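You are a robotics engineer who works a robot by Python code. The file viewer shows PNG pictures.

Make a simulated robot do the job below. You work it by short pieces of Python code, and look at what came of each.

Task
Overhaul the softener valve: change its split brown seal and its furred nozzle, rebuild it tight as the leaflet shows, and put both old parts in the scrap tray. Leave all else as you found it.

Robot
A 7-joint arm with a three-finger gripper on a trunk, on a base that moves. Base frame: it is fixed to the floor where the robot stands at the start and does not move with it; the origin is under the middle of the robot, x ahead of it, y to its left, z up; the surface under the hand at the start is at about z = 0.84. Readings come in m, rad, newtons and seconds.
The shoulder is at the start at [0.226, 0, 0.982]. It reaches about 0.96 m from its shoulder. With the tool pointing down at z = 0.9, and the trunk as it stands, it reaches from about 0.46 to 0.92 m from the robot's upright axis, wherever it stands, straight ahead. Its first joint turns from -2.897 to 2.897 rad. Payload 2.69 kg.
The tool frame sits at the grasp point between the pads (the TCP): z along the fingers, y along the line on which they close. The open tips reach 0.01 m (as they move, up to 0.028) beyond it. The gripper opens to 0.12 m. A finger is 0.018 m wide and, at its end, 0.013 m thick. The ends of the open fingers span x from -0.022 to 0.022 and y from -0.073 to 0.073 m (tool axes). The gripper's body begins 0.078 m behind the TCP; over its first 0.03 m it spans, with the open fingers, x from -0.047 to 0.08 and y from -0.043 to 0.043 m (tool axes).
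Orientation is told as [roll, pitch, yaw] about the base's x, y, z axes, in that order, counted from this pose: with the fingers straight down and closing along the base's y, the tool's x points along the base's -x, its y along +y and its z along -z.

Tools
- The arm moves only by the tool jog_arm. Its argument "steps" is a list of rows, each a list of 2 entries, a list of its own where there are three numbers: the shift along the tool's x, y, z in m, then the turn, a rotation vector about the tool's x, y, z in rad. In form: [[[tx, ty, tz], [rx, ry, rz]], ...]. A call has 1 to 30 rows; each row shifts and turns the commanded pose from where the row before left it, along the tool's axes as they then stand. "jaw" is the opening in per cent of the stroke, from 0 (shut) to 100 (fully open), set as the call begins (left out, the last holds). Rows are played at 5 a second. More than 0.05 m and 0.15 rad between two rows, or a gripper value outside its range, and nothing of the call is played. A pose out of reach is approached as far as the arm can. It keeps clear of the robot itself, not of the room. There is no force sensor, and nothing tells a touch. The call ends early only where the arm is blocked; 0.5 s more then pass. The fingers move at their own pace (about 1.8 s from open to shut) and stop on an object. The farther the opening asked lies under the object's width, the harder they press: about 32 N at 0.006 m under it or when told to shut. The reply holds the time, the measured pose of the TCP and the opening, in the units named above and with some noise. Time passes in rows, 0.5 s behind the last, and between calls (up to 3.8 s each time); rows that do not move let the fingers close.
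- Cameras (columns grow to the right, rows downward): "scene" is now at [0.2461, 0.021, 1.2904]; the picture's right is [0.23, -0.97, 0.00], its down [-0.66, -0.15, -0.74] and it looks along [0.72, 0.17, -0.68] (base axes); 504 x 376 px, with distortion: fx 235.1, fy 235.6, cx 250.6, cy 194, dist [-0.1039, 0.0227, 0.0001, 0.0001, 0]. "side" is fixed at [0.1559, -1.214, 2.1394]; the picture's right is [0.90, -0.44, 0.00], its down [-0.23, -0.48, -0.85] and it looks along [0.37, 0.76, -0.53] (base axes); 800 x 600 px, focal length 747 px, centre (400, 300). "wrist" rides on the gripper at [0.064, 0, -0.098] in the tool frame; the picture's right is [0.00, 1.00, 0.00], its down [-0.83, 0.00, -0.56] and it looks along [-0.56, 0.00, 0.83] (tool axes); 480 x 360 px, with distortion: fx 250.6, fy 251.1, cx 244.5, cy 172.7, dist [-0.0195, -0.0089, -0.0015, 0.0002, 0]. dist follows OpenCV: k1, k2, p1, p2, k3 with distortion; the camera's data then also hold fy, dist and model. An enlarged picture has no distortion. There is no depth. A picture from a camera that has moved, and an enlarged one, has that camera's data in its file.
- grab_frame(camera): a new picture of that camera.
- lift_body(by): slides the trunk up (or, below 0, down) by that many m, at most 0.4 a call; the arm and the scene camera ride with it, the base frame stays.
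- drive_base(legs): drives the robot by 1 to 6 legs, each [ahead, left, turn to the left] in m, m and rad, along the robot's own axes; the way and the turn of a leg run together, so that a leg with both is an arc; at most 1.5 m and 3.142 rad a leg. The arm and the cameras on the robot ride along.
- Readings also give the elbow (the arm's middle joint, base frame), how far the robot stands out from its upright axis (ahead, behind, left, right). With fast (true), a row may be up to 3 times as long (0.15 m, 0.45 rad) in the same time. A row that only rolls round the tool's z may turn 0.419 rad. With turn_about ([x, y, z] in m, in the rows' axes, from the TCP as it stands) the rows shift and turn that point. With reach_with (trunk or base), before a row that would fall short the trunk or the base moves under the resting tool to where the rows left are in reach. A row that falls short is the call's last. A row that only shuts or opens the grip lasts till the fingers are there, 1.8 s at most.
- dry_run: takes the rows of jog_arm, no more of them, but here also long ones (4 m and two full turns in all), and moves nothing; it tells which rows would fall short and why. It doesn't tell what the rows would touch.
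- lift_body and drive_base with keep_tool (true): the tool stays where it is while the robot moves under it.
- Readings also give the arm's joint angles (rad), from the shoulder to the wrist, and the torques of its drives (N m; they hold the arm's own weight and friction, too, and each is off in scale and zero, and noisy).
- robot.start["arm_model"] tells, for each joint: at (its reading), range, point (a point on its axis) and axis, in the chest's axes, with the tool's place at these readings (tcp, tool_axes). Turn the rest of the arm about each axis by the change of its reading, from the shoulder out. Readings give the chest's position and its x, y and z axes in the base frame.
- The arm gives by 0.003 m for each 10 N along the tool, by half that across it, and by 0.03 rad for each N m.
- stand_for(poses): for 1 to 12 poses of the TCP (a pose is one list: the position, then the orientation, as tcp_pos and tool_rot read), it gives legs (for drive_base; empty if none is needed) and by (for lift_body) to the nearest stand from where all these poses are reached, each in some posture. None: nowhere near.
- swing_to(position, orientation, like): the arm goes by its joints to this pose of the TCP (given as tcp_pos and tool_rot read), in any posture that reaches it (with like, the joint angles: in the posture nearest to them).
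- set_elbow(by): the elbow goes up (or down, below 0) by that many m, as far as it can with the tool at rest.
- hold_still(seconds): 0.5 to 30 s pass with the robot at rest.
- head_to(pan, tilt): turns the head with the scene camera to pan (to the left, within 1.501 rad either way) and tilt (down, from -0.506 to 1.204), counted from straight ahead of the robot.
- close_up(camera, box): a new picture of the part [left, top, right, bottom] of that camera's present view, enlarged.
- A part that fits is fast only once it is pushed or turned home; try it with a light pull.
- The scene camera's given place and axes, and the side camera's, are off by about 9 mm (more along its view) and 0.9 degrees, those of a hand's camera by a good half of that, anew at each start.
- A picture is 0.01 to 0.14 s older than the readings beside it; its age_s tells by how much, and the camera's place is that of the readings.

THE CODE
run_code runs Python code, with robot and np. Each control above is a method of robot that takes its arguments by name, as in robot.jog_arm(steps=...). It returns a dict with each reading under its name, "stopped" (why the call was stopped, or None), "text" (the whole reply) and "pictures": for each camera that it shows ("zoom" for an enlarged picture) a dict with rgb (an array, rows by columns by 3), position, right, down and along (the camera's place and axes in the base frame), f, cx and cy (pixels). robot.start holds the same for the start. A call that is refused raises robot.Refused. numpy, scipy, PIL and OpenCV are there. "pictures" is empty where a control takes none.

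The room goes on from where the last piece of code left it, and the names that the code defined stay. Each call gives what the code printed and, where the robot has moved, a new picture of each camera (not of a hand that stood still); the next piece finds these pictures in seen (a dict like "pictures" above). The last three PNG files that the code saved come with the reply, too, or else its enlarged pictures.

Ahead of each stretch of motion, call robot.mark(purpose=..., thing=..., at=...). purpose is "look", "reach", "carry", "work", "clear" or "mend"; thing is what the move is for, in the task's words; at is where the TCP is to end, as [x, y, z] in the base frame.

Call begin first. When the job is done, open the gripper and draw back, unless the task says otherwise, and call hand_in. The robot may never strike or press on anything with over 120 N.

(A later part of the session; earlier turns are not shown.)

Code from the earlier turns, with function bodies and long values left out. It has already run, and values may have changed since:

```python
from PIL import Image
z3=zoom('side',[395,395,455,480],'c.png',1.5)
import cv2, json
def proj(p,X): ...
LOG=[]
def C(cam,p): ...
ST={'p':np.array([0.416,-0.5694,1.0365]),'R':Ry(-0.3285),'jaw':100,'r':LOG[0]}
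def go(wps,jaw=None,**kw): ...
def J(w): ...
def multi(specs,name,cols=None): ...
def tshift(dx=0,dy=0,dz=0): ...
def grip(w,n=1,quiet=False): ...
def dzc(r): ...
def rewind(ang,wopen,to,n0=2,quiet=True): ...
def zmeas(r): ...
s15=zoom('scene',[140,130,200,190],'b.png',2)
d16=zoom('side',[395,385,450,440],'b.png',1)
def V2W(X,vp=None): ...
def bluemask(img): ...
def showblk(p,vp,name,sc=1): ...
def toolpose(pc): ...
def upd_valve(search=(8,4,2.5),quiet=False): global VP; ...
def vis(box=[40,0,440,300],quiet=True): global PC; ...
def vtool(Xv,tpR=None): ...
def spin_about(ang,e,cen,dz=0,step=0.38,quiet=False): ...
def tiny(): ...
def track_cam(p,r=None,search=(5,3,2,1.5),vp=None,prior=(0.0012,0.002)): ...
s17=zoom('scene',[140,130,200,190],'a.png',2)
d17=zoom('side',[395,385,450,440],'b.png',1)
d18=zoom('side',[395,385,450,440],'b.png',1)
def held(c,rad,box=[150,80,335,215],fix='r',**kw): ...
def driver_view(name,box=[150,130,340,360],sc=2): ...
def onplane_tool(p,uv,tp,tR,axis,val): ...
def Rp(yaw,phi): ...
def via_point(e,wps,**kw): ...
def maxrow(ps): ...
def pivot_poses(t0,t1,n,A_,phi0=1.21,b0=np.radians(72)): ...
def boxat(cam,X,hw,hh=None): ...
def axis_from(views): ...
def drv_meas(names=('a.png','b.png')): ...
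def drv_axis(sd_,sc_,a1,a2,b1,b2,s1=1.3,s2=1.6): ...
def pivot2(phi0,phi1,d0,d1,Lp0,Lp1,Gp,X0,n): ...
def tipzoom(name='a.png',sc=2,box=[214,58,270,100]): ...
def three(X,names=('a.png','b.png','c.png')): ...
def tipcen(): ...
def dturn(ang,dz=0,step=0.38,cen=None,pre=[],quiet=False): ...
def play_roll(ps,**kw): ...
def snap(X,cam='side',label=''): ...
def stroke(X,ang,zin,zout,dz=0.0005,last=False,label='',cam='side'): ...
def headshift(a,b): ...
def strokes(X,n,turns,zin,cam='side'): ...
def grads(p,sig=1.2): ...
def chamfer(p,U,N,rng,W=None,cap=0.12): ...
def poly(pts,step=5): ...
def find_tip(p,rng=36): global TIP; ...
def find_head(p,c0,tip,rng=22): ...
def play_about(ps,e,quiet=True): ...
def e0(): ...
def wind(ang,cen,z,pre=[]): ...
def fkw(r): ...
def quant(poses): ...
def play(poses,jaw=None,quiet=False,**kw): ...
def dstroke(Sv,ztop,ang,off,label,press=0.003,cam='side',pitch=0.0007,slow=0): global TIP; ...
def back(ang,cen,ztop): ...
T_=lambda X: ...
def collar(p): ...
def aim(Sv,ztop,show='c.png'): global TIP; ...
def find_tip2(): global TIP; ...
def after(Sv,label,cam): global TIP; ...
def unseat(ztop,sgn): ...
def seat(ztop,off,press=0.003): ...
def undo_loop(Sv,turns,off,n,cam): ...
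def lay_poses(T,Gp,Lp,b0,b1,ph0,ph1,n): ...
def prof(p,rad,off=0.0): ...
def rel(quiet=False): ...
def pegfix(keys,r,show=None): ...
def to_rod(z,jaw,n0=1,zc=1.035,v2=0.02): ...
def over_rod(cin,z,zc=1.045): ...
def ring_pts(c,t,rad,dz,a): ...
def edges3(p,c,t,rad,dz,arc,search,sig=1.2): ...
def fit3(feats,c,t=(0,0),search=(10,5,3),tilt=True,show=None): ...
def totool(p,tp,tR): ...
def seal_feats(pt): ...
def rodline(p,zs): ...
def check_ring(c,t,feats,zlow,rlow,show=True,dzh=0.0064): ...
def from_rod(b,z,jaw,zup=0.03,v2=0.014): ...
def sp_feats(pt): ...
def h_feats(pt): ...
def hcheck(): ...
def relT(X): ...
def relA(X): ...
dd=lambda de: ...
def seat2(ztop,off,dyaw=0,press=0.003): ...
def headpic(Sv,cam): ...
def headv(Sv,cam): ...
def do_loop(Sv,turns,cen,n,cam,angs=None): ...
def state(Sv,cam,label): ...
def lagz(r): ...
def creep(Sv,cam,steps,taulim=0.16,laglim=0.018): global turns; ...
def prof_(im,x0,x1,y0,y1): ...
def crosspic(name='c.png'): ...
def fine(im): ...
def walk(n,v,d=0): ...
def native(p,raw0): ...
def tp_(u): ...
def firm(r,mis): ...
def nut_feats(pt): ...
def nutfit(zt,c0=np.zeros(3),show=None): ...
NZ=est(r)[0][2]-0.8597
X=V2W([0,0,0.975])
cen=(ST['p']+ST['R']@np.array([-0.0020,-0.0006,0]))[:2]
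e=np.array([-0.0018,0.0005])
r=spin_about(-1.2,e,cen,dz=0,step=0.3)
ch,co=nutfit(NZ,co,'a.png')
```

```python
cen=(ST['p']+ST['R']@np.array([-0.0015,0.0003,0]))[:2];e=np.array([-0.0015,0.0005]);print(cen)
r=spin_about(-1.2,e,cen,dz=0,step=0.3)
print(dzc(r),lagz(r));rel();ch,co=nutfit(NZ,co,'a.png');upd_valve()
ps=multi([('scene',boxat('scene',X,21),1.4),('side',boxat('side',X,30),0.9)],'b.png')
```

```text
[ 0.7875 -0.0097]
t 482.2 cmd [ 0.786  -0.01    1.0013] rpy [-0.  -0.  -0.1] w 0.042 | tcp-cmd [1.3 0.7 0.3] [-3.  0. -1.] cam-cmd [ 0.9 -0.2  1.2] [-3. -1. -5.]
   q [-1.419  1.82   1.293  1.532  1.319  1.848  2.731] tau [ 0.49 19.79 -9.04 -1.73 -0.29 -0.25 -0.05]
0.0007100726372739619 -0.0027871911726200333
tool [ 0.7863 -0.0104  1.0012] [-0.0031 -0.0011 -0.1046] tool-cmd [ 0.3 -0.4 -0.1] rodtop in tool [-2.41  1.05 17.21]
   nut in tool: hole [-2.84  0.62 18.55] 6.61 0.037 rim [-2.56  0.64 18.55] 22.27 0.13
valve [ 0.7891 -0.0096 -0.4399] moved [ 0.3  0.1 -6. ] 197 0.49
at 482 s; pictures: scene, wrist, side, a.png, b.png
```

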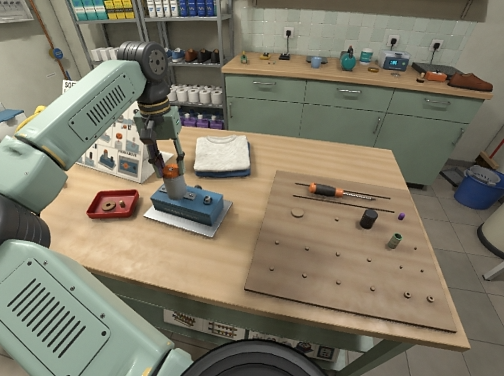

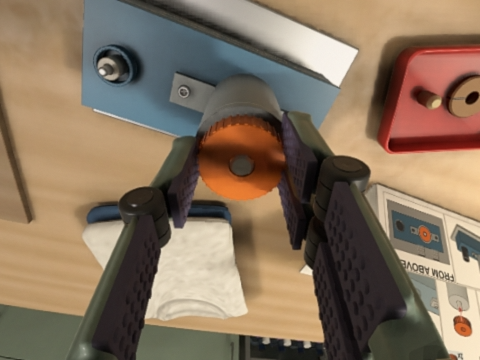

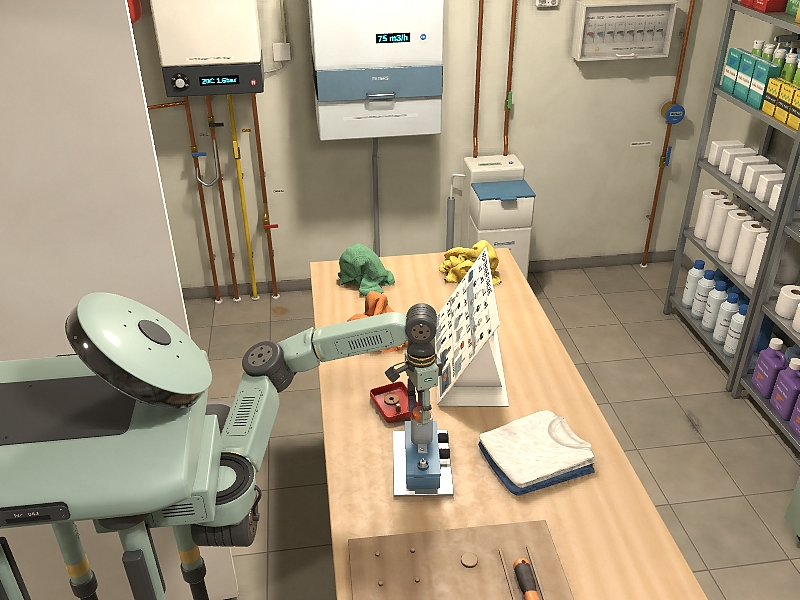

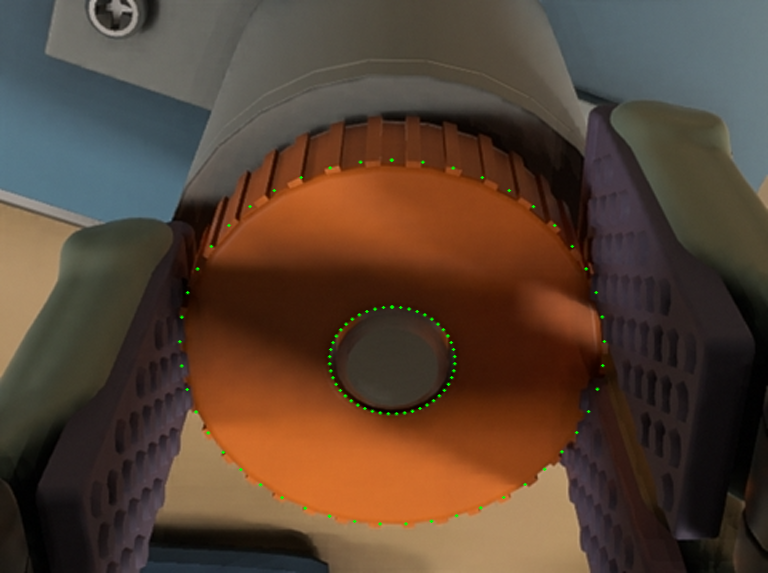

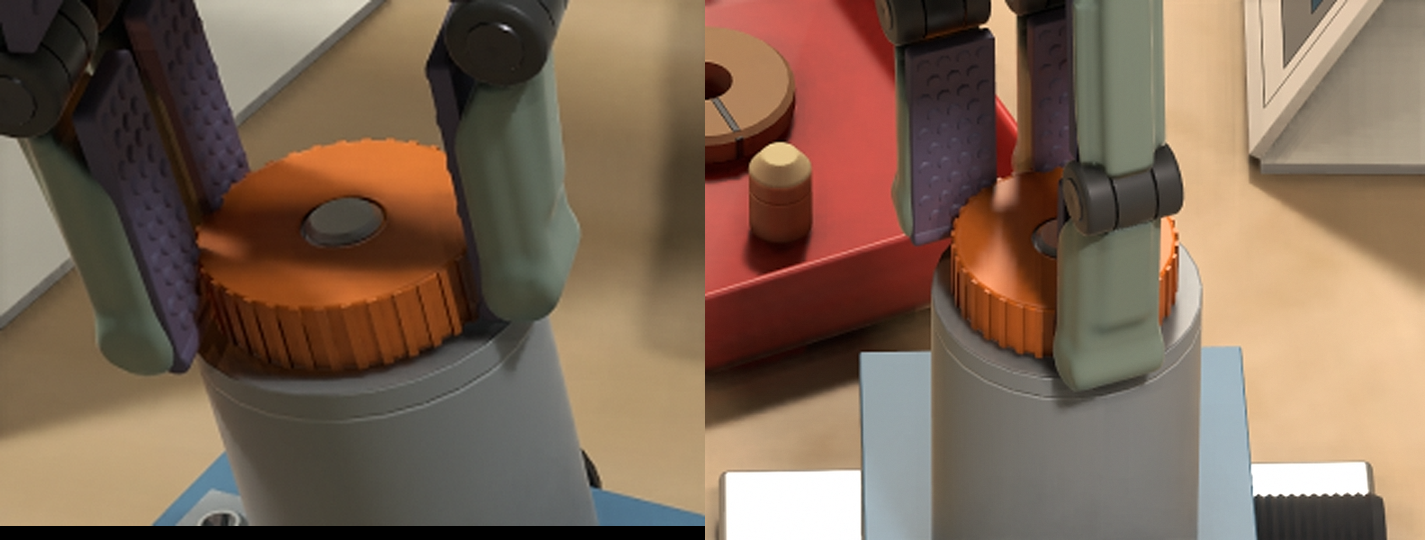

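```python
def ispic(v): return isinstance(v,dict) and 'rgb' in v
found=[]
def scan(name,v,d=0):
    if ispic(v): found.append((name,v))
    elif d<3 and isinstance(v,dict):
        for k,x in list(v.items())[:60]: scan(f'{name}[{k!r}]',x,d+1)
    elif d<3 and isinstance(v,(list,tuple)) and len(v)<60:
        for k,x in enumerate(v): scan(f'{name}[{k}]',x,d+1)
for k,v in list(globals().items()):
    if k not in('found','__builtins__'): scan(k,v)
seenid=set();F=[]
for n,p in found:
    if id(p['rgb']) in seenid: continue
    seenid.add(id(p['rgb']));F.append((n,p))
print(len(F))
T=[]
for i,(n,p) in enumerate(F):
    im=cv2.resize(p['rgb'],(160,120),interpolation=cv2.INTER_AREA);cv2.putText(im,f'{i}:{n[:14]}',(2,12),cv2.FONT_HERSHEY_SIMPLEX,0.4,(0,255,0),1);T.append(im)
while len(T)%10: T.append(T[0]*0)
Image.fromarray(np.vstack([np.hstack(T[i:i+10]) for i in range(0,len(T),10)])).save('a.png')
import os;print([f for f in os.listdir('.') if f.endswith('png')])
for r_ in LOG:
    c=r_['cmd'][0] if 'cmd' in r_ else None
    if c is not None and np.hypot(c[0]-0.787,c[1]+0.008)<0.012 and c[2]<1.03 and r_['time_s']<200: print(r_['time_s'],np.round(c,4),np.round(r_['tcp_pos'],4),r_['joint angles'][6],r_['joint torques'][6],r_['gripper_width'])
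```

```text
135
['a.png', 'c.png', 'z.png', 'b.png']
70.8 [ 0.7873 -0.0064  1.0003] [ 0.7893 -0.0077  1.0004] 2.871 -0.11 0.0574
72.4 [ 0.7867 -0.0063  1.0003] [ 0.7893 -0.0076  1.0006] 2.869 -0.03 0.0419
73.9 [ 0.7867 -0.0063  1.0007] [ 0.7905 -0.0062  1.0008] 1.897 -0.2 0.0418
76.8 [ 0.7867 -0.0063  1.0037] [ 0.7909 -0.0105  1.0044] -2.85 -0.1 0.0411
80.5 [ 0.7876 -0.0091  1.0023] [ 0.7896 -0.0103  1.0018] 2.81 -0.06 0.0559
81.2 [ 0.787  -0.008   0.9998] [ 0.7895 -0.0094  1.003 ] 2.812 -0.07 0.0416
82.1 [ 0.787  -0.008   1.0038] [ 0.7896 -0.0094  1.0035] 2.81 -0.06 0.0416
83.5 [ 0.7874 -0.0084  1.0068] [ 0.7881 -0.0081  1.0068] 2.028 0.01 0.0424
at 482 s; pictures: a.png
```

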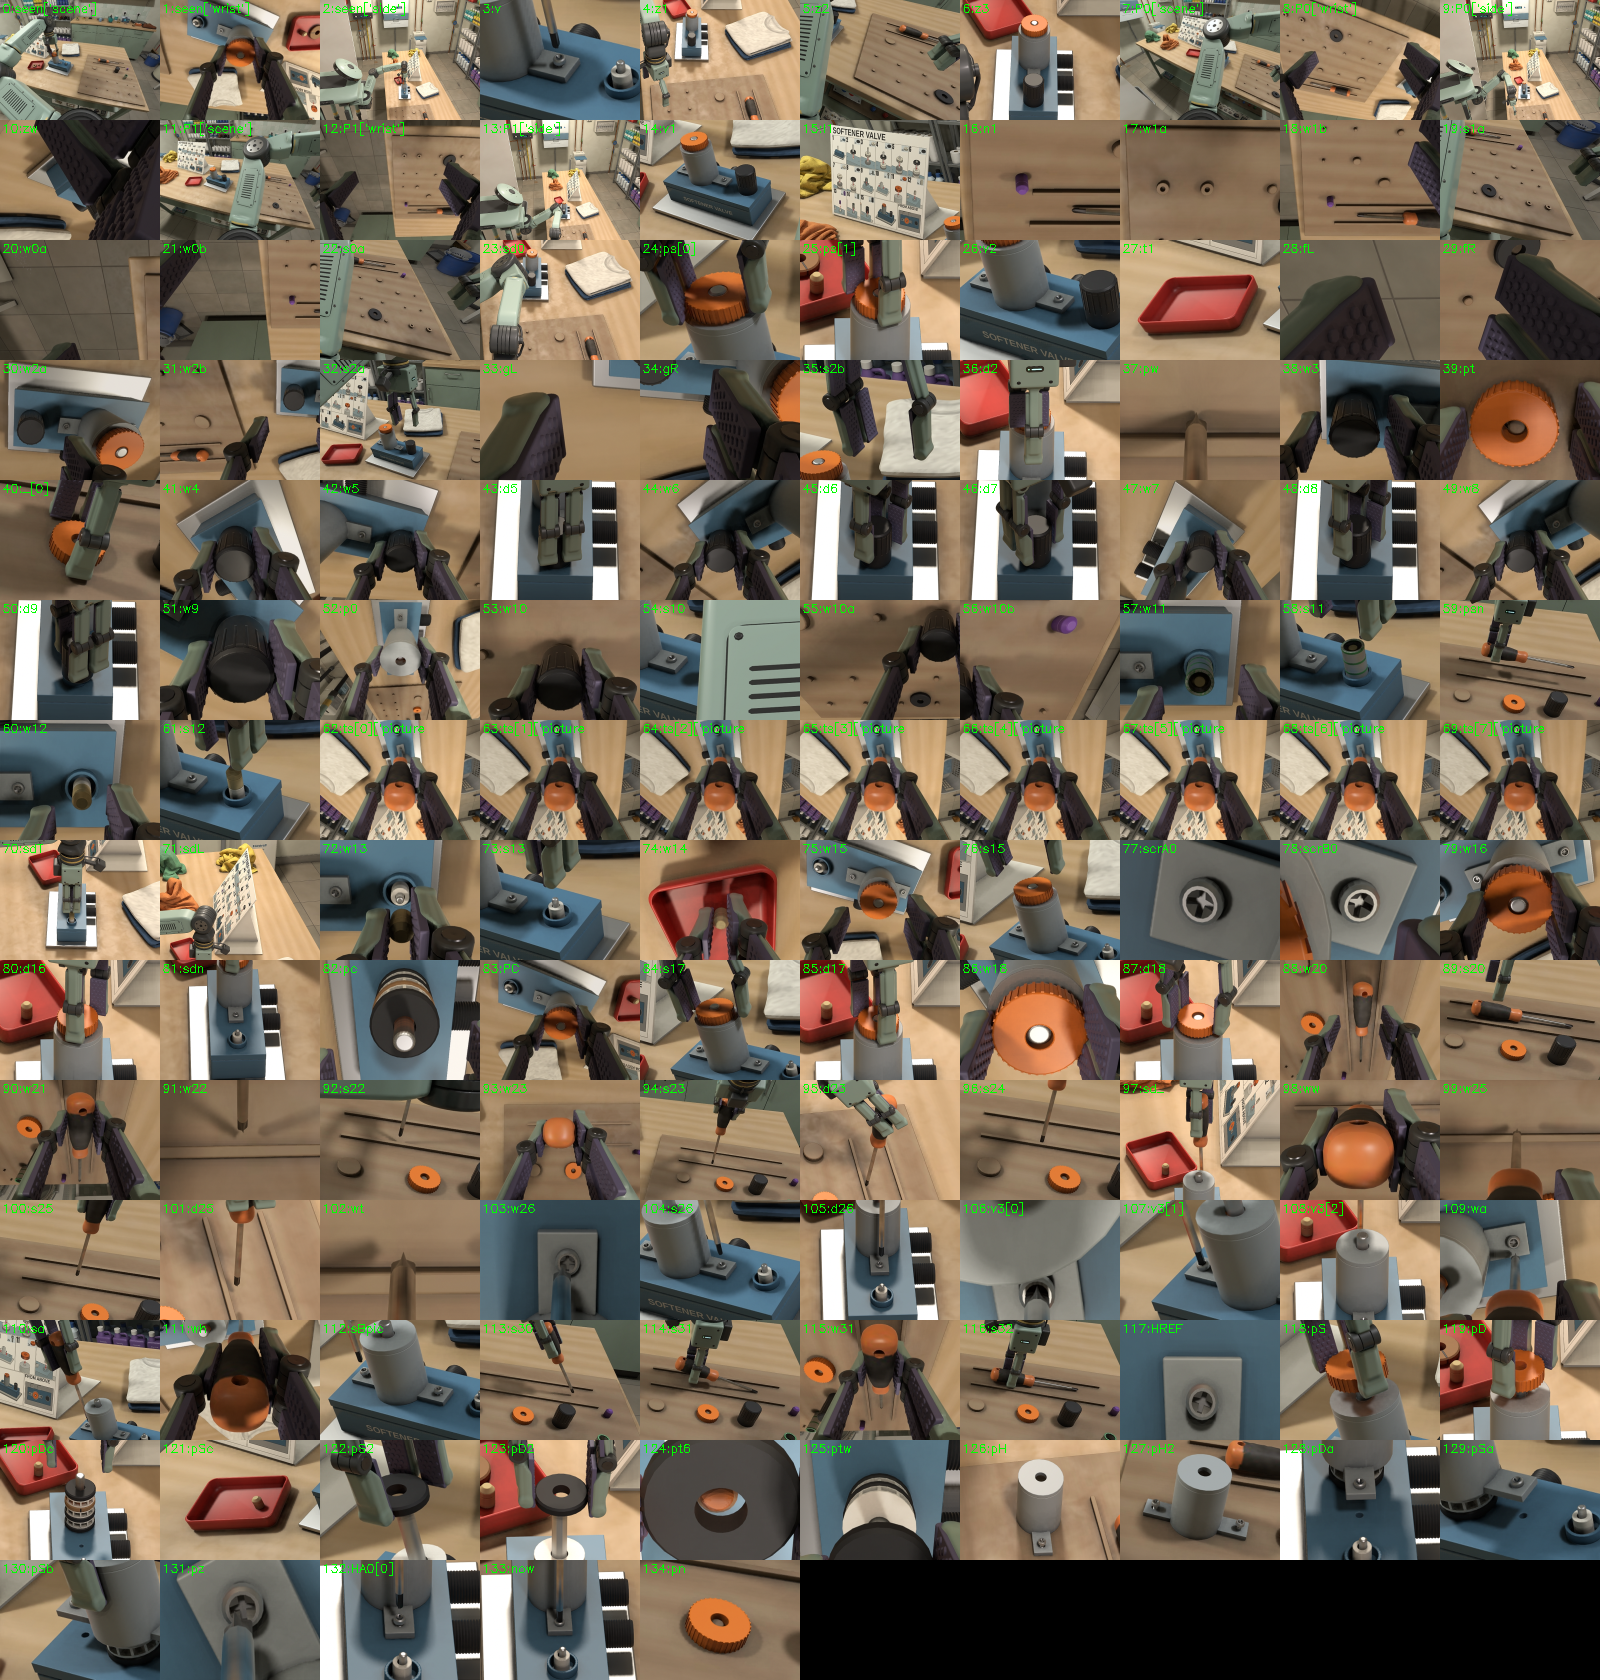

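```python
def cropat(p,Xw,hw_m=0.035,size=400):
    u=proj(p,np.array(Xw))[0];d=np.linalg.norm(np.array(Xw)-p['position']);h=p['f']*hw_m/d
    im=Image.fromarray(p['rgb']).transform((size,size),Image.EXTENT,(u[0]-h,u[1]-h,u[0]+h,u[1]+h),Image.BICUBIC);return np.array(im)
X0=np.array([0.7883,-0.0069,0.978]);X1=V2W([0,0,0.978])
rows=[]
row=[]
for n,p,Xw in [('z3',z3,X0),('d16',d16,X0),('d17',d17,X1),('d18',d18,X1)]:
    im=cropat(p,Xw);cv2.putText(im,n,(5,20),cv2.FONT_HERSHEY_SIMPLEX,0.7,(0,255,0),2);row.append(im)
rows.append(np.hstack(row));row=[]
for n,p,Xw in [('v',F[14][1],X0),('s15',s15,X0),('s17',s17,X1),('now',ps[0],X1)]:
    im=cropat(p,Xw);cv2.putText(im,n,(5,20),cv2.FONT_HERSHEY_SIMPLEX,0.7,(0,255,0),2);row.append(im)
rows.append(np.hstack(row))
Image.fromarray(np.vstack(rows)).save('a.png')
```

```text
at 482 s; pictures: a.png
```

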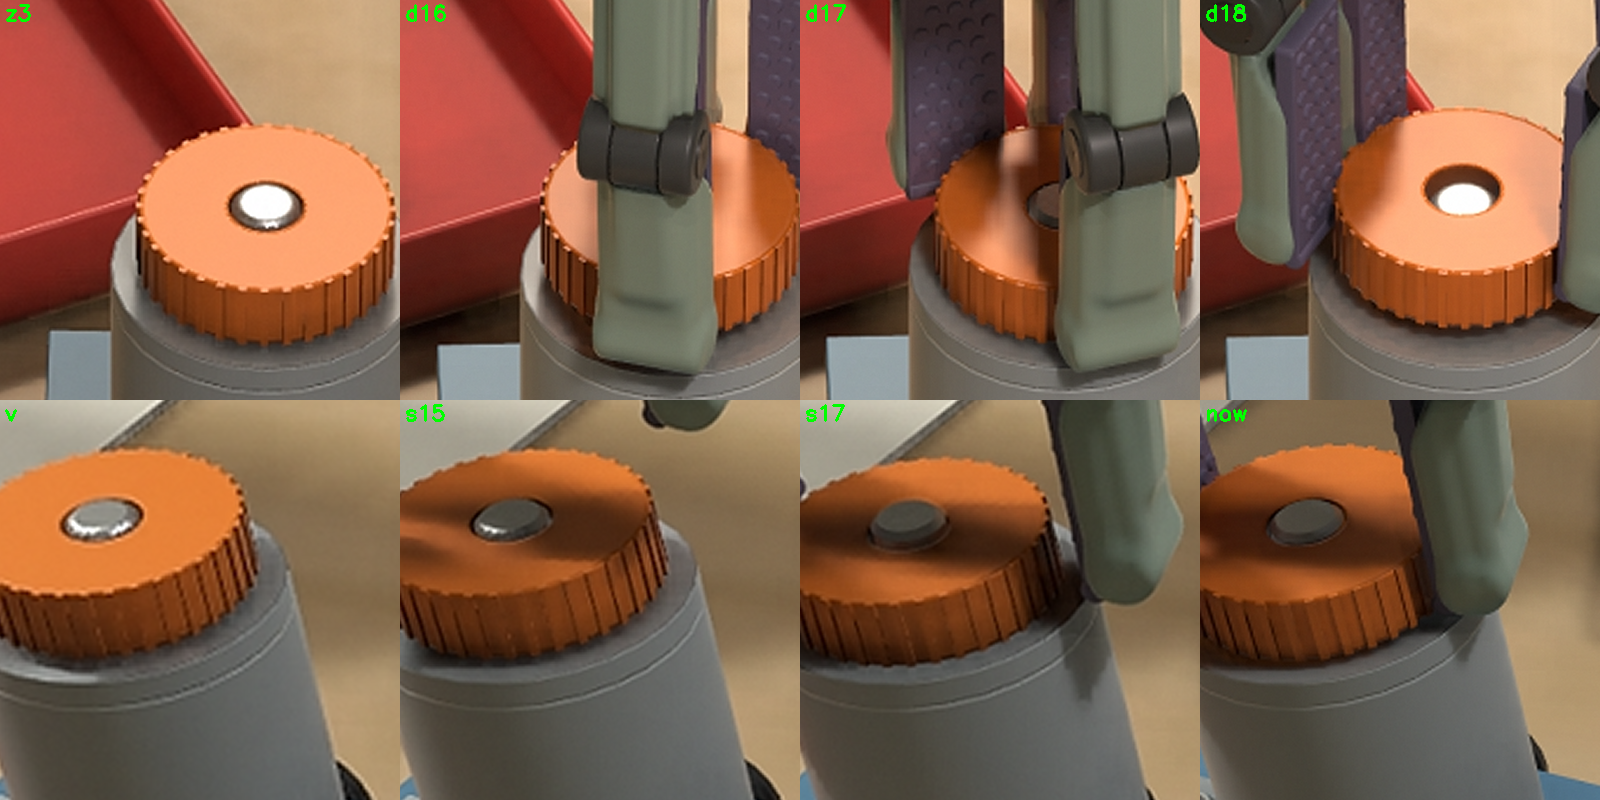

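```python
bxS=boxat('scene',X1,14);bxD=boxat('side',X1,20)
before=[robot.close_up(camera='scene',box=bxS)['pictures']['zoom'],robot.close_up(camera='side',box=bxD)['pictures']['zoom']]
robot.mark(purpose='work',thing='orange nut',at=[0.7875,-0.0097,1.002])
r=rewind(4.4,0.056,[0.7873,-0.0100,1.0030],n0=2,quiet=False)
rel();upd_valve()
after=[robot.close_up(camera='scene',box=bxS)['pictures']['zoom'],robot.close_up(camera='side',box=bxD)['pictures']['zoom']]
f=lambda p:cv2.resize(p['rgb'],(720,540),interpolation=cv2.INTER_CUBIC)
Image.fromarray(np.vstack([np.hstack([f(before[0]),f(after[0])]),np.hstack([f(before[1]),f(after[1])])])).save('b.png')
ch,co=nutfit(ST['p'][2]-0.9835,co,'a.png')
```

```text
t 485.2 cmd [ 0.7872 -0.0101  1.003 ] rpy [ 0.    -0.    -1.983] w 0.0557 | tcp-cmd [ 0.3 -0.3 -0.1] [-4. -1.  6.] cam-cmd [ 0.5 -0.5 -0.5] [-4. -2.  5.]
   q [-1.452  1.986  1.456  1.529  1.154  1.689 -1.62 ] tau [-0.24 19.44 -8.55 -3.87 -0.35 -0.09 -0.08]
tool [ 0.7882 -0.0109  1.0029] [ 0.0034 -0.0045 -1.9788] tool-cmd [ 0.9 -0.7 -0.1] rodtop in tool [ 1.6   0.32 18.91]
valve [ 0.7892 -0.0096 -0.4404] moved [ 0.1  0.  -0.5] 194 0.48
   nut in tool: hole [ 0.29  0.78 19.55] 4.37 0.033 rim [ 0.75  0.6  19.55] 21.55 0.06
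at 485 s; pictures: scene, wrist, side, b.png, a.png
```

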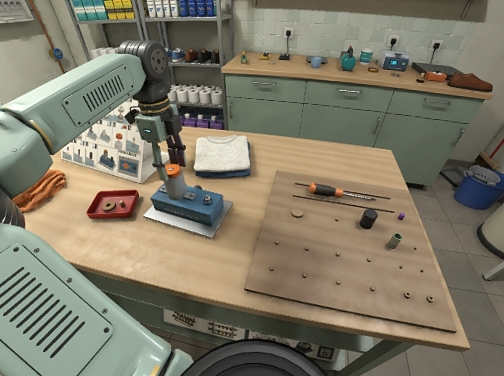

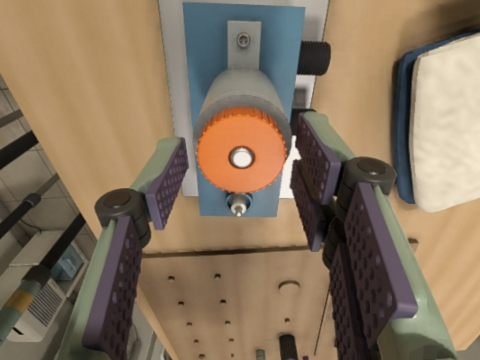

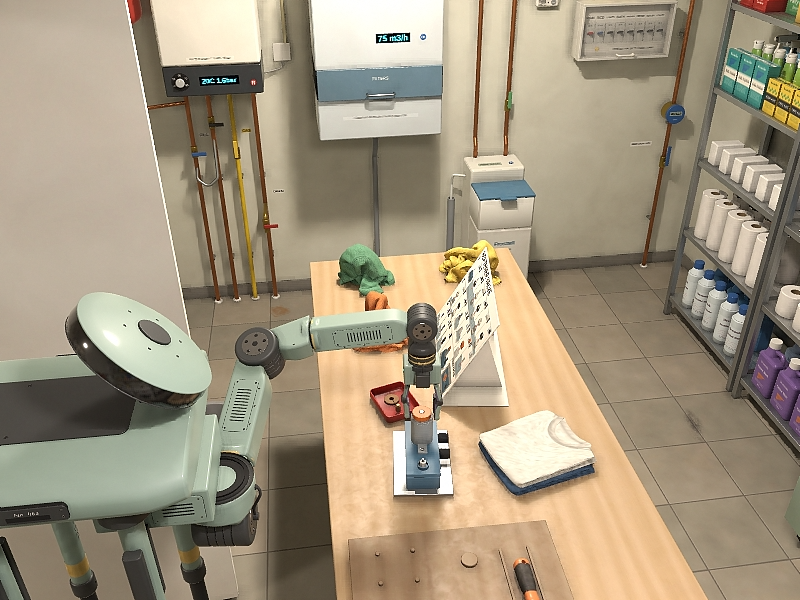

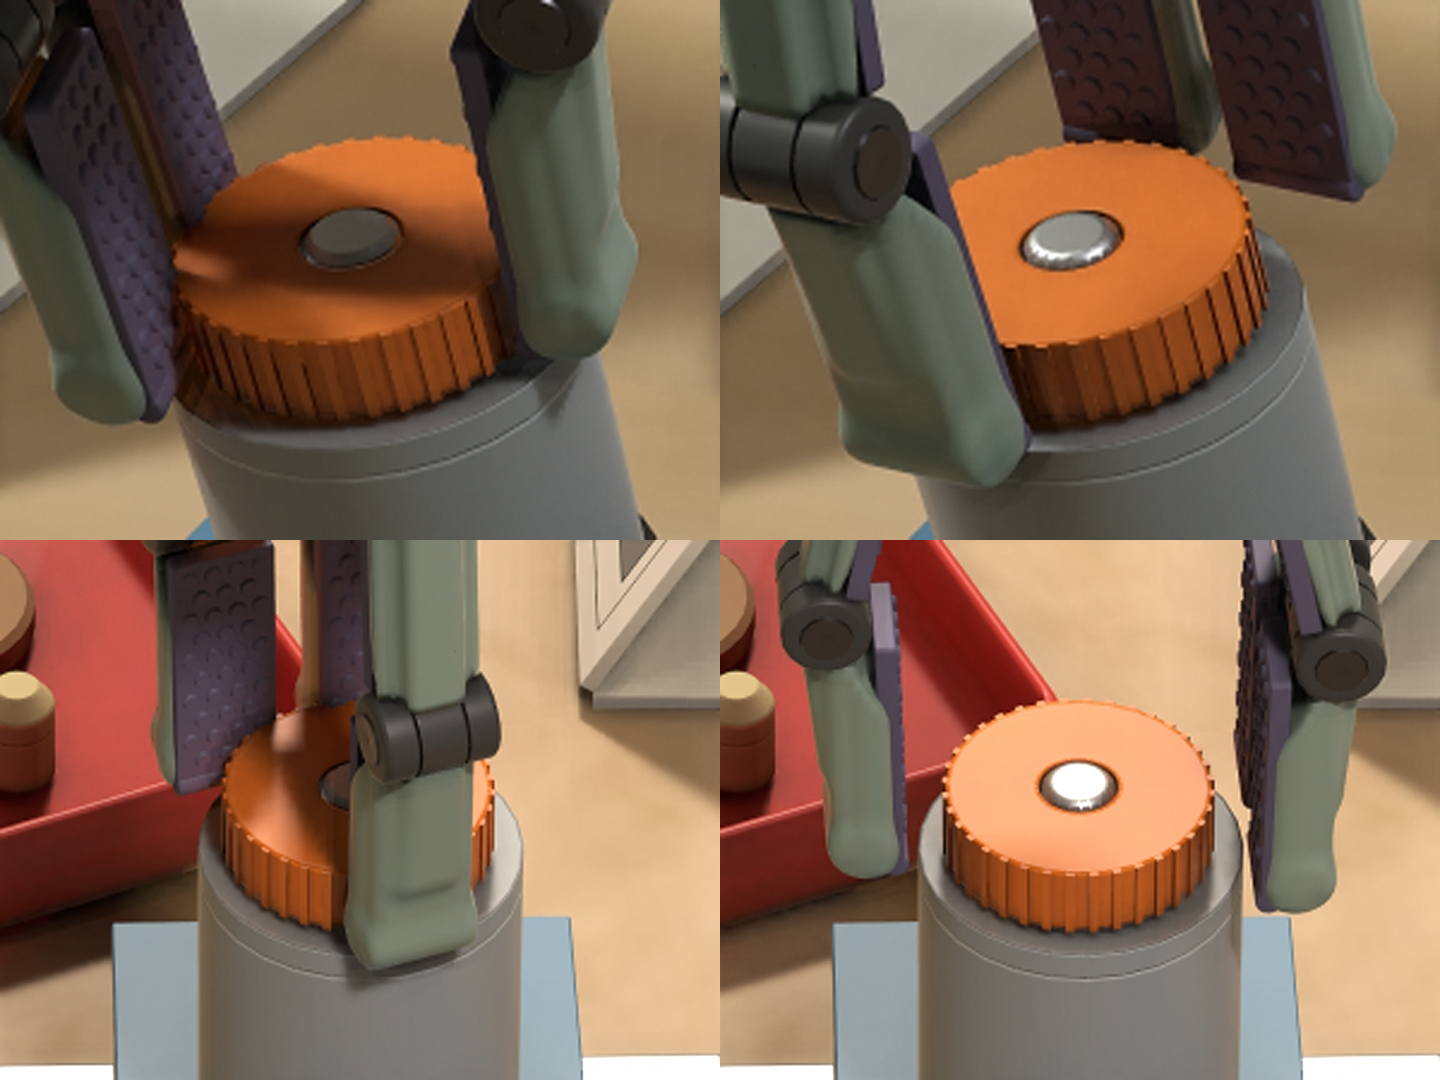

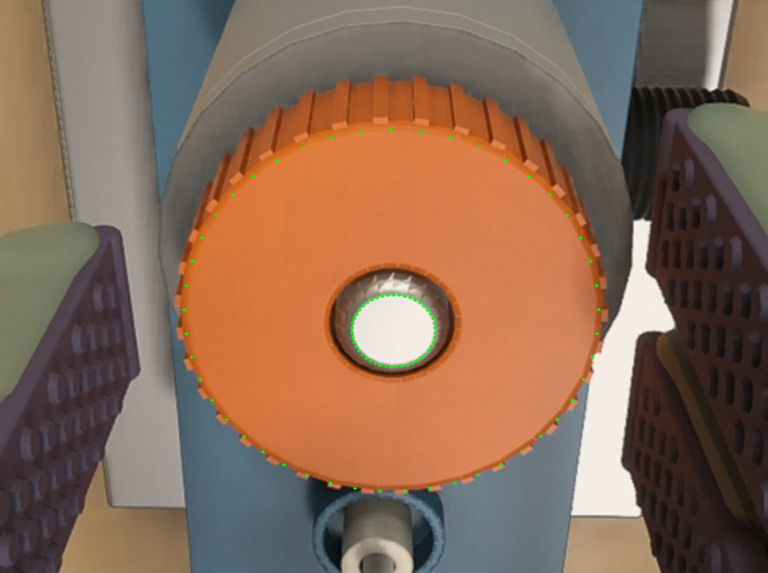

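```python
def cropc(cam,p,Xw,hw_m=0.028,size=520):
    q=C(cam,p);return cropat(q,Xw,hw_m,size)
row1=[];row2=[]
X0=np.array([0.7883,-0.0069,0.978]);X1=V2W([0,0,0.978]);X2=np.array([0.7888,-0.0097,0.978])
for n,p,Xw in [('tight',z3,X0),('loose',d17,X2),('now',after[1],X1)]:
    im=cropc('side',p,Xw);cv2.putText(im,n,(5,20),cv2.FONT_HERSHEY_SIMPLEX,0.7,(0,255,0),2);row1.append(im)
for n,p,Xw in [('tight',s15,X0),('loose',s17,X2),('now',after[0],X1)]:
    im=cropc('scene',p,Xw);cv2.putText(im,n,(5,20),cv2.FONT_HERSHEY_SIMPLEX,0.7,(0,255,0),2);row2.append(im)
Image.fromarray(np.vstack([np.hstack(row1),np.hstack(row2)])).save('a.png')
```

```text
at 485 s; pictures: a.png
```

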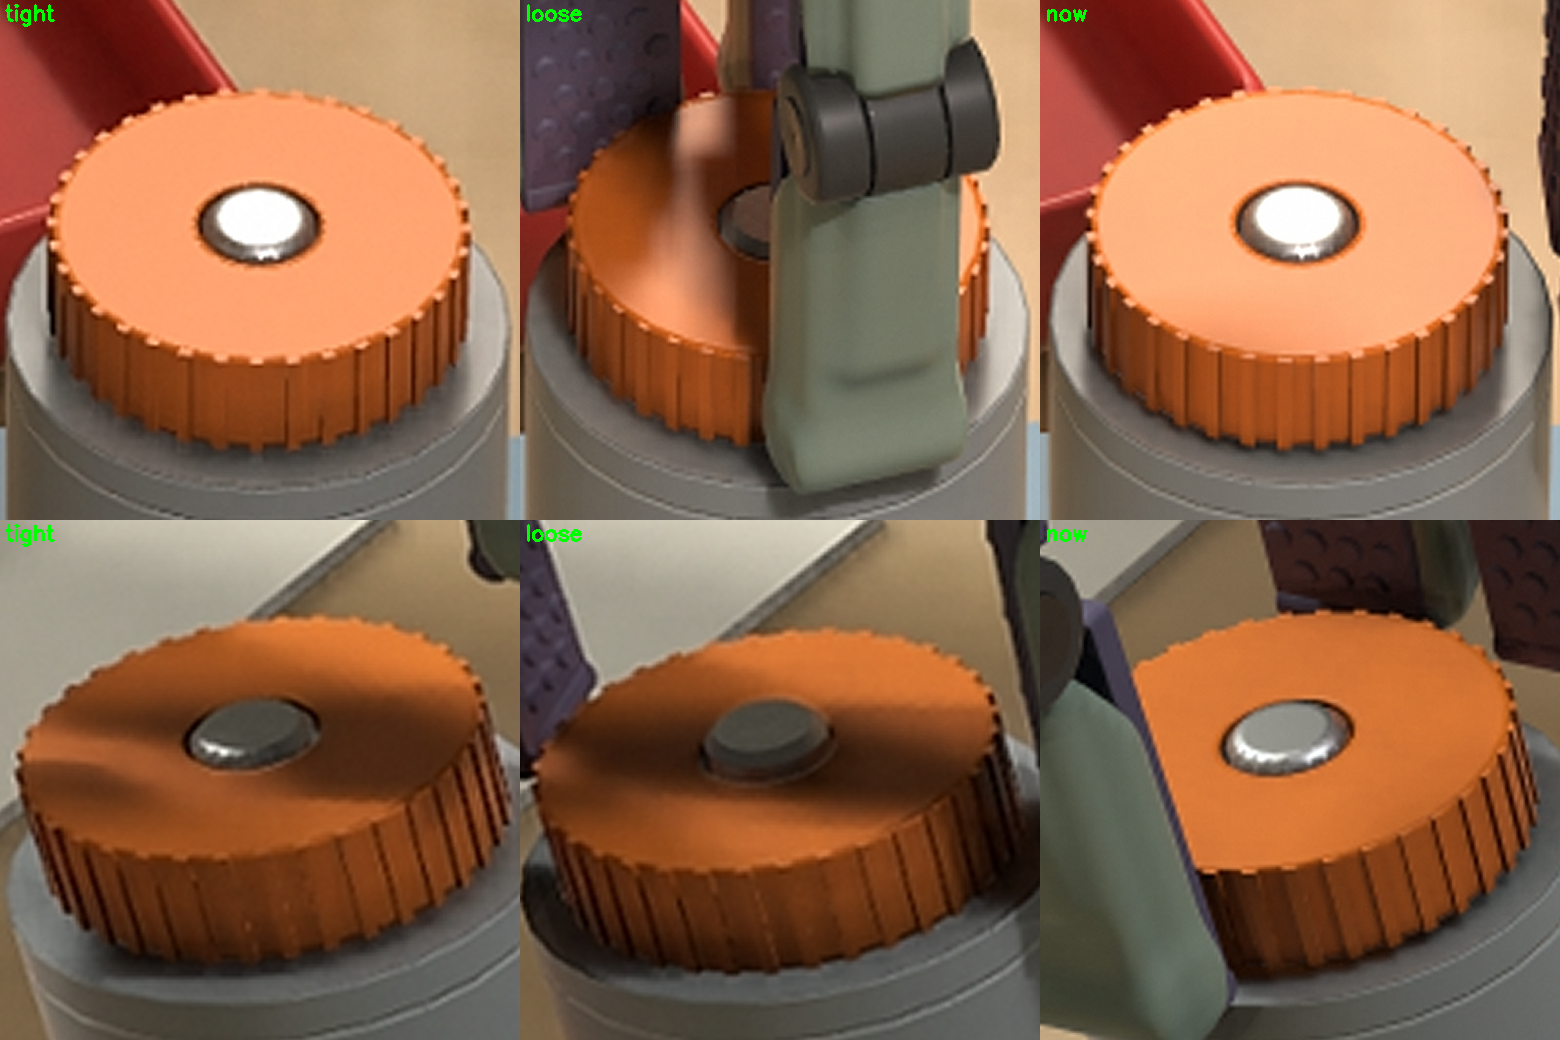

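```python
p=tshift(0.0015,0,0);p[2]=1.003
r=play([(p,ST['R'])]*2,jaw=J(0.0355));r=grip(0.0355,1)
z0=zmeas(r);tp0,_=rel()
a0=robot.close_up(camera='scene',box=bxS)['pictures']['zoom']
r=go([(p+[0,0,0.0025],ST['R'],0.00125)],ease=False)
print('rose',zmeas(r)-z0);tp1,_=rel();print(tp1-tp0)
a1=robot.close_up(camera='scene',box=bxS)['pictures']['zoom']
Image.fromarray(np.hstack([f(a0),f(a1)])).save('b.png')
ch,co=nutfit(0.0195,co,'a.png')
```

```text
t 485.7 cmd [ 0.7878 -0.0088  1.003 ] rpy [ 0.    -0.    -1.983] w 0.0422 | tcp-cmd [1.8 1.1 0.9] [-5. -1.  8.] cam-cmd [2.3 1.7 0.9] [-6. -1.  8.]
   q [-1.45   1.986  1.457  1.52   1.154  1.689 -1.614] tau [-0.38 18.97 -8.27 -3.46 -0.3   0.08  0.  ]
t 486.3 cmd [ 0.7878 -0.0088  1.003 ] rpy [ 0.    -0.    -1.983] w 0.0415 | tcp-cmd [1.7 1.1 0.9] [-6. -5.  8.] cam-cmd [1.3 1.8 1.4] [-6. -3.  9.]
   q [-1.452  1.986  1.457  1.524  1.155  1.688 -1.616] tau [-0.96 18.43 -7.47 -2.47 -0.58  0.65  0.08]
tool [ 0.7898 -0.0089  1.0035] [ 0.0059 -0.005  -1.9727] tool-cmd [ 1.9 -0.2  0.4] rodtop in tool [-0.76 -0.42 19.48]
t 486.9 cmd [ 0.7878 -0.0088  1.0055] rpy [ 0.    -0.    -1.983] w 0.0415 | tcp-cmd [ 1.7  1.1 -1.6] [-5. -5. 10.] cam-cmd [ 1.3  1.9 -1.1] [-5. -3. 10.]
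   q [-1.454  1.988  1.456  1.524  1.154  1.688 -1.618] tau [ 0.14 20.71 -9.75 -3.   -0.9   0.63 -0.01]
rose -1.6770228290496902e-06
tool [ 0.7898 -0.0089  1.0035] [ 0.0052 -0.005  -1.9723] tool-cmd [ 1.9 -0.2 -2. ] rodtop in tool [-0.75 -0.42 19.51]
[ 0. -0.  0.]
   nut in tool: hole [-0.93  0.05 19.5 ] 6.52 0.037 rim [-0.62 -0.06 19.5 ] 21.99 0.103
at 487 s; pictures: scene, wrist, side, b.png, a.png
```

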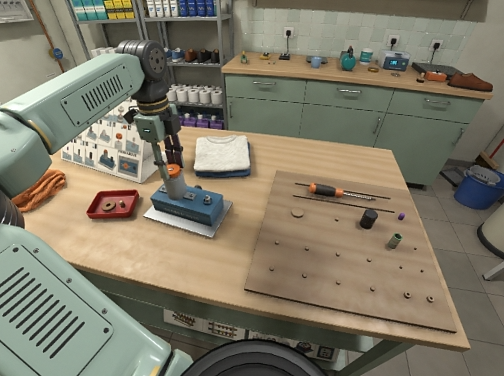

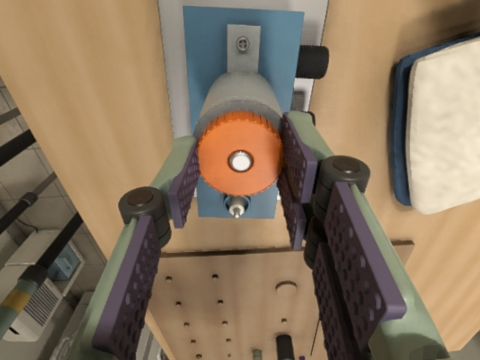

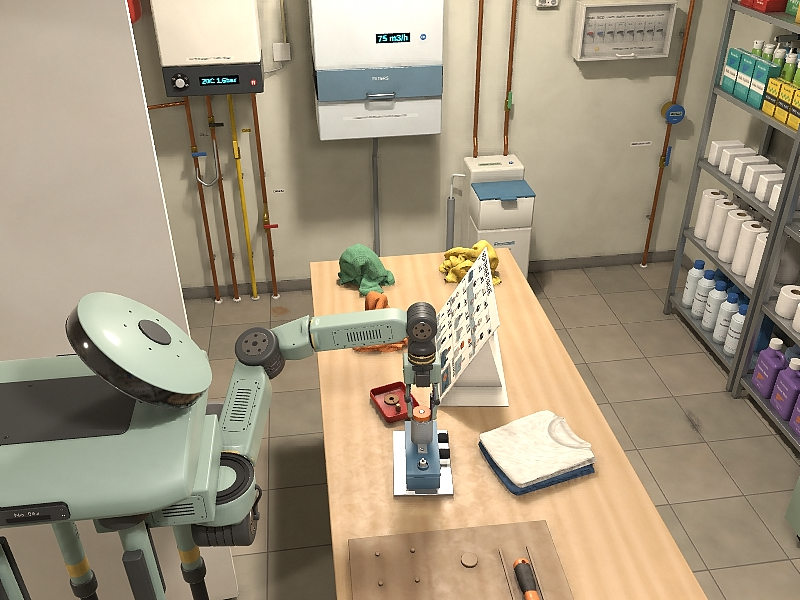

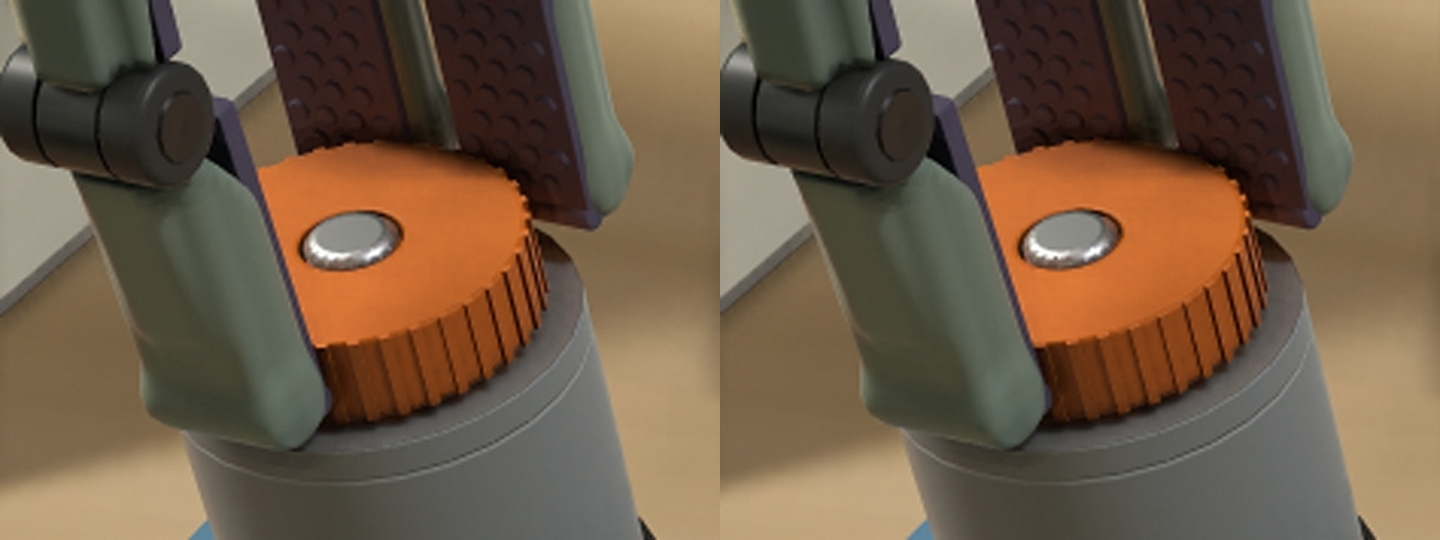

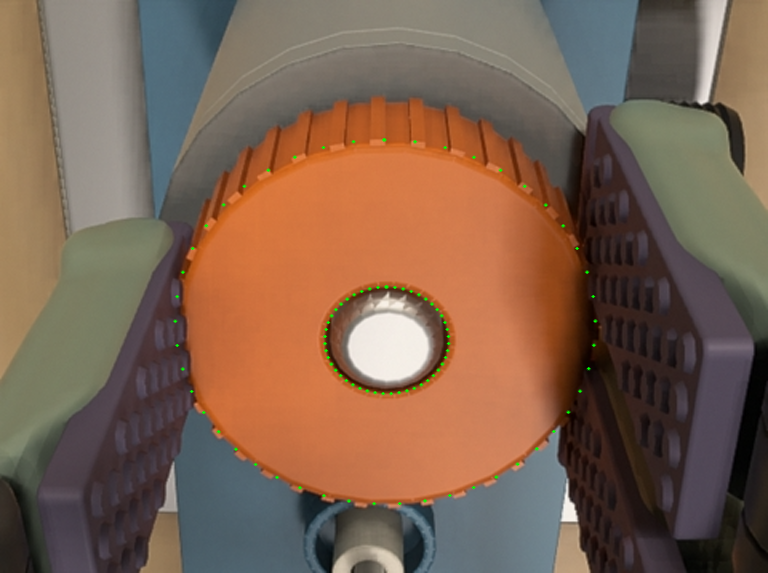

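```python
cen=(ST['p']+ST['R']@np.array([-0.0007,-0.0005,0]))[:2];e=np.array([-0.0007,0.0004]);print(cen)
r=spin_about(-0.9,e,cen,dz=-0.003,step=0.225)
print(dzc(r),lagz(r));rel();ch,co=nutfit(0.0195,co,'a.png');upd_valve()
ps=multi([('scene',boxat('scene',X,21),1.4),('side',boxat('side',X,30),0.9)],'b.png')
```

```text
[ 0.7871 -0.0092]
t 488.3 cmd [ 0.7876 -0.0085  1.0025] rpy [ 0.    -0.    -2.883] w 0.0409 | tcp-cmd [3.9 1.  1.2] [  1. -13.   7.] cam-cmd [6.2 0.6 2.3] [  2. -13.   8.]
   q [-1.431  1.901  1.367  1.517  1.253  1.77  -0.747] tau [-1.32 17.61 -7.18 -0.08 -1.71  2.17 -0.06]
0.001743888257997428 0.007547252318659493
tool [ 0.7923 -0.0088  1.0034] [ 0.0023  0.0125 -2.8747] tool-cmd [ 4.6 -0.2  0.8] rodtop in tool [-3.46 -0.07 19.33]
   nut in tool: hole [ 2.08 -0.04 19.5 ] 5.71 0.143 rim [ 1.39  0.78 19.5 ] 20.92 0.172
valve [ 0.789  -0.0098 -0.4411] moved [-0.1 -0.2 -0.7] 191 0.28
at 488 s; pictures: scene, wrist, side, a.png, b.png
```

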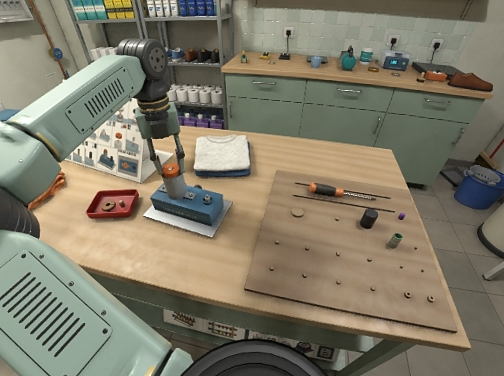

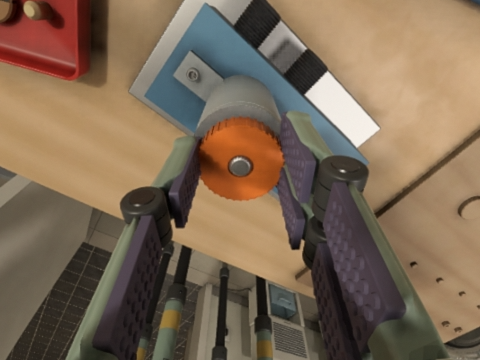

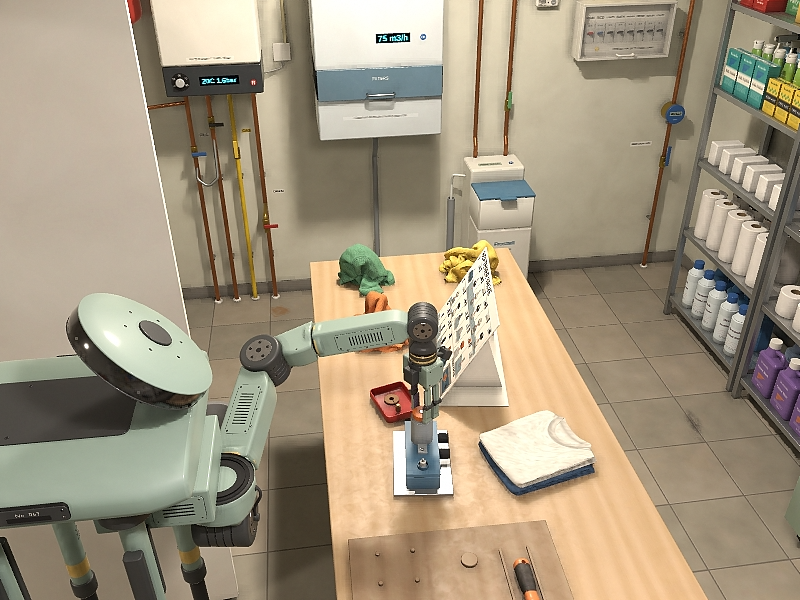

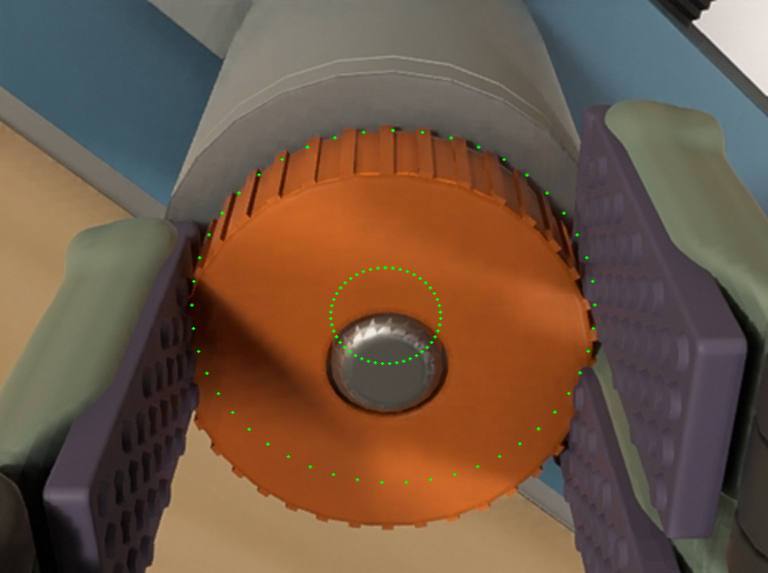

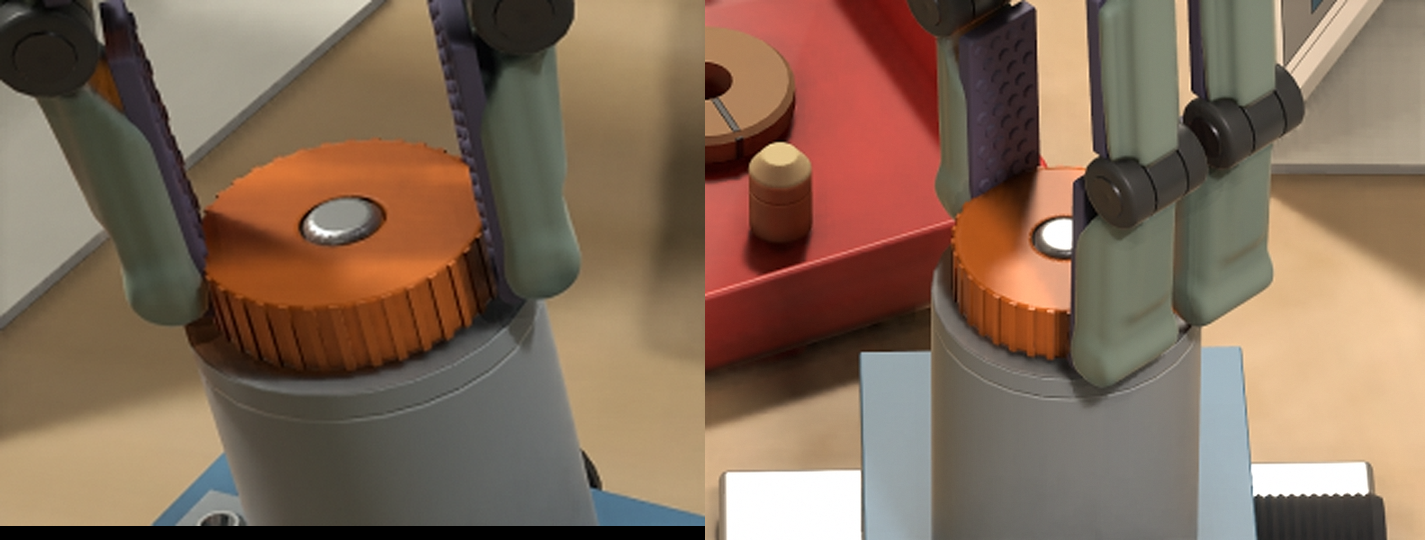

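```python
b0=robot.close_up(camera='scene',box=bxS)['pictures']['zoom']
p=ST['p'].copy();p[2]=1.002
r=play([(p,ST['R'])]*2,jaw=J(0.050));tp,tR=rel();e=vtool([0,0,0.984],(tp,tR))
b1=robot.close_up(camera='scene',box=bxS)['pictures']['zoom']
Image.fromarray(np.hstack([f(b0),f(b1)])).save('b.png')
ch,co=nutfit(tp[2]-0.9835,e+[-0.0008,0.0005,0],'a.png');upd_valve()
```

```text
t 489.1 cmd [ 0.7876 -0.0085  1.002 ] rpy [ 0.    -0.    -2.883] w 0.0502 | tcp-cmd [ 1.3  0.5 -0.7] [-2.  3.  5.] cam-cmd [2.1 0.8 0.6] [-0.  0.  4.]
   q [-1.433  1.897  1.368  1.522  1.246  1.778 -0.747] tau [-0.18 19.29 -8.16 -2.95 -0.22 -0.08 -0.07]
tool [ 0.7893 -0.0075  1.0009] [ 0.0001 -0.0001 -2.8797] tool-cmd [ 1.6  1.  -1.1] rodtop in tool [-0.83  2.12 16.94]
   nut in tool: hole [ 0.33  0.35 17.44] 6.54 0.028 rim [ 0.44  0.31 17.44] 21.84 0.104
valve [ 0.789  -0.0098 -0.441 ] moved [ 0.  -0.   0.1] 188 0.29
at 489 s; pictures: scene, wrist, side, b.png, a.png
```

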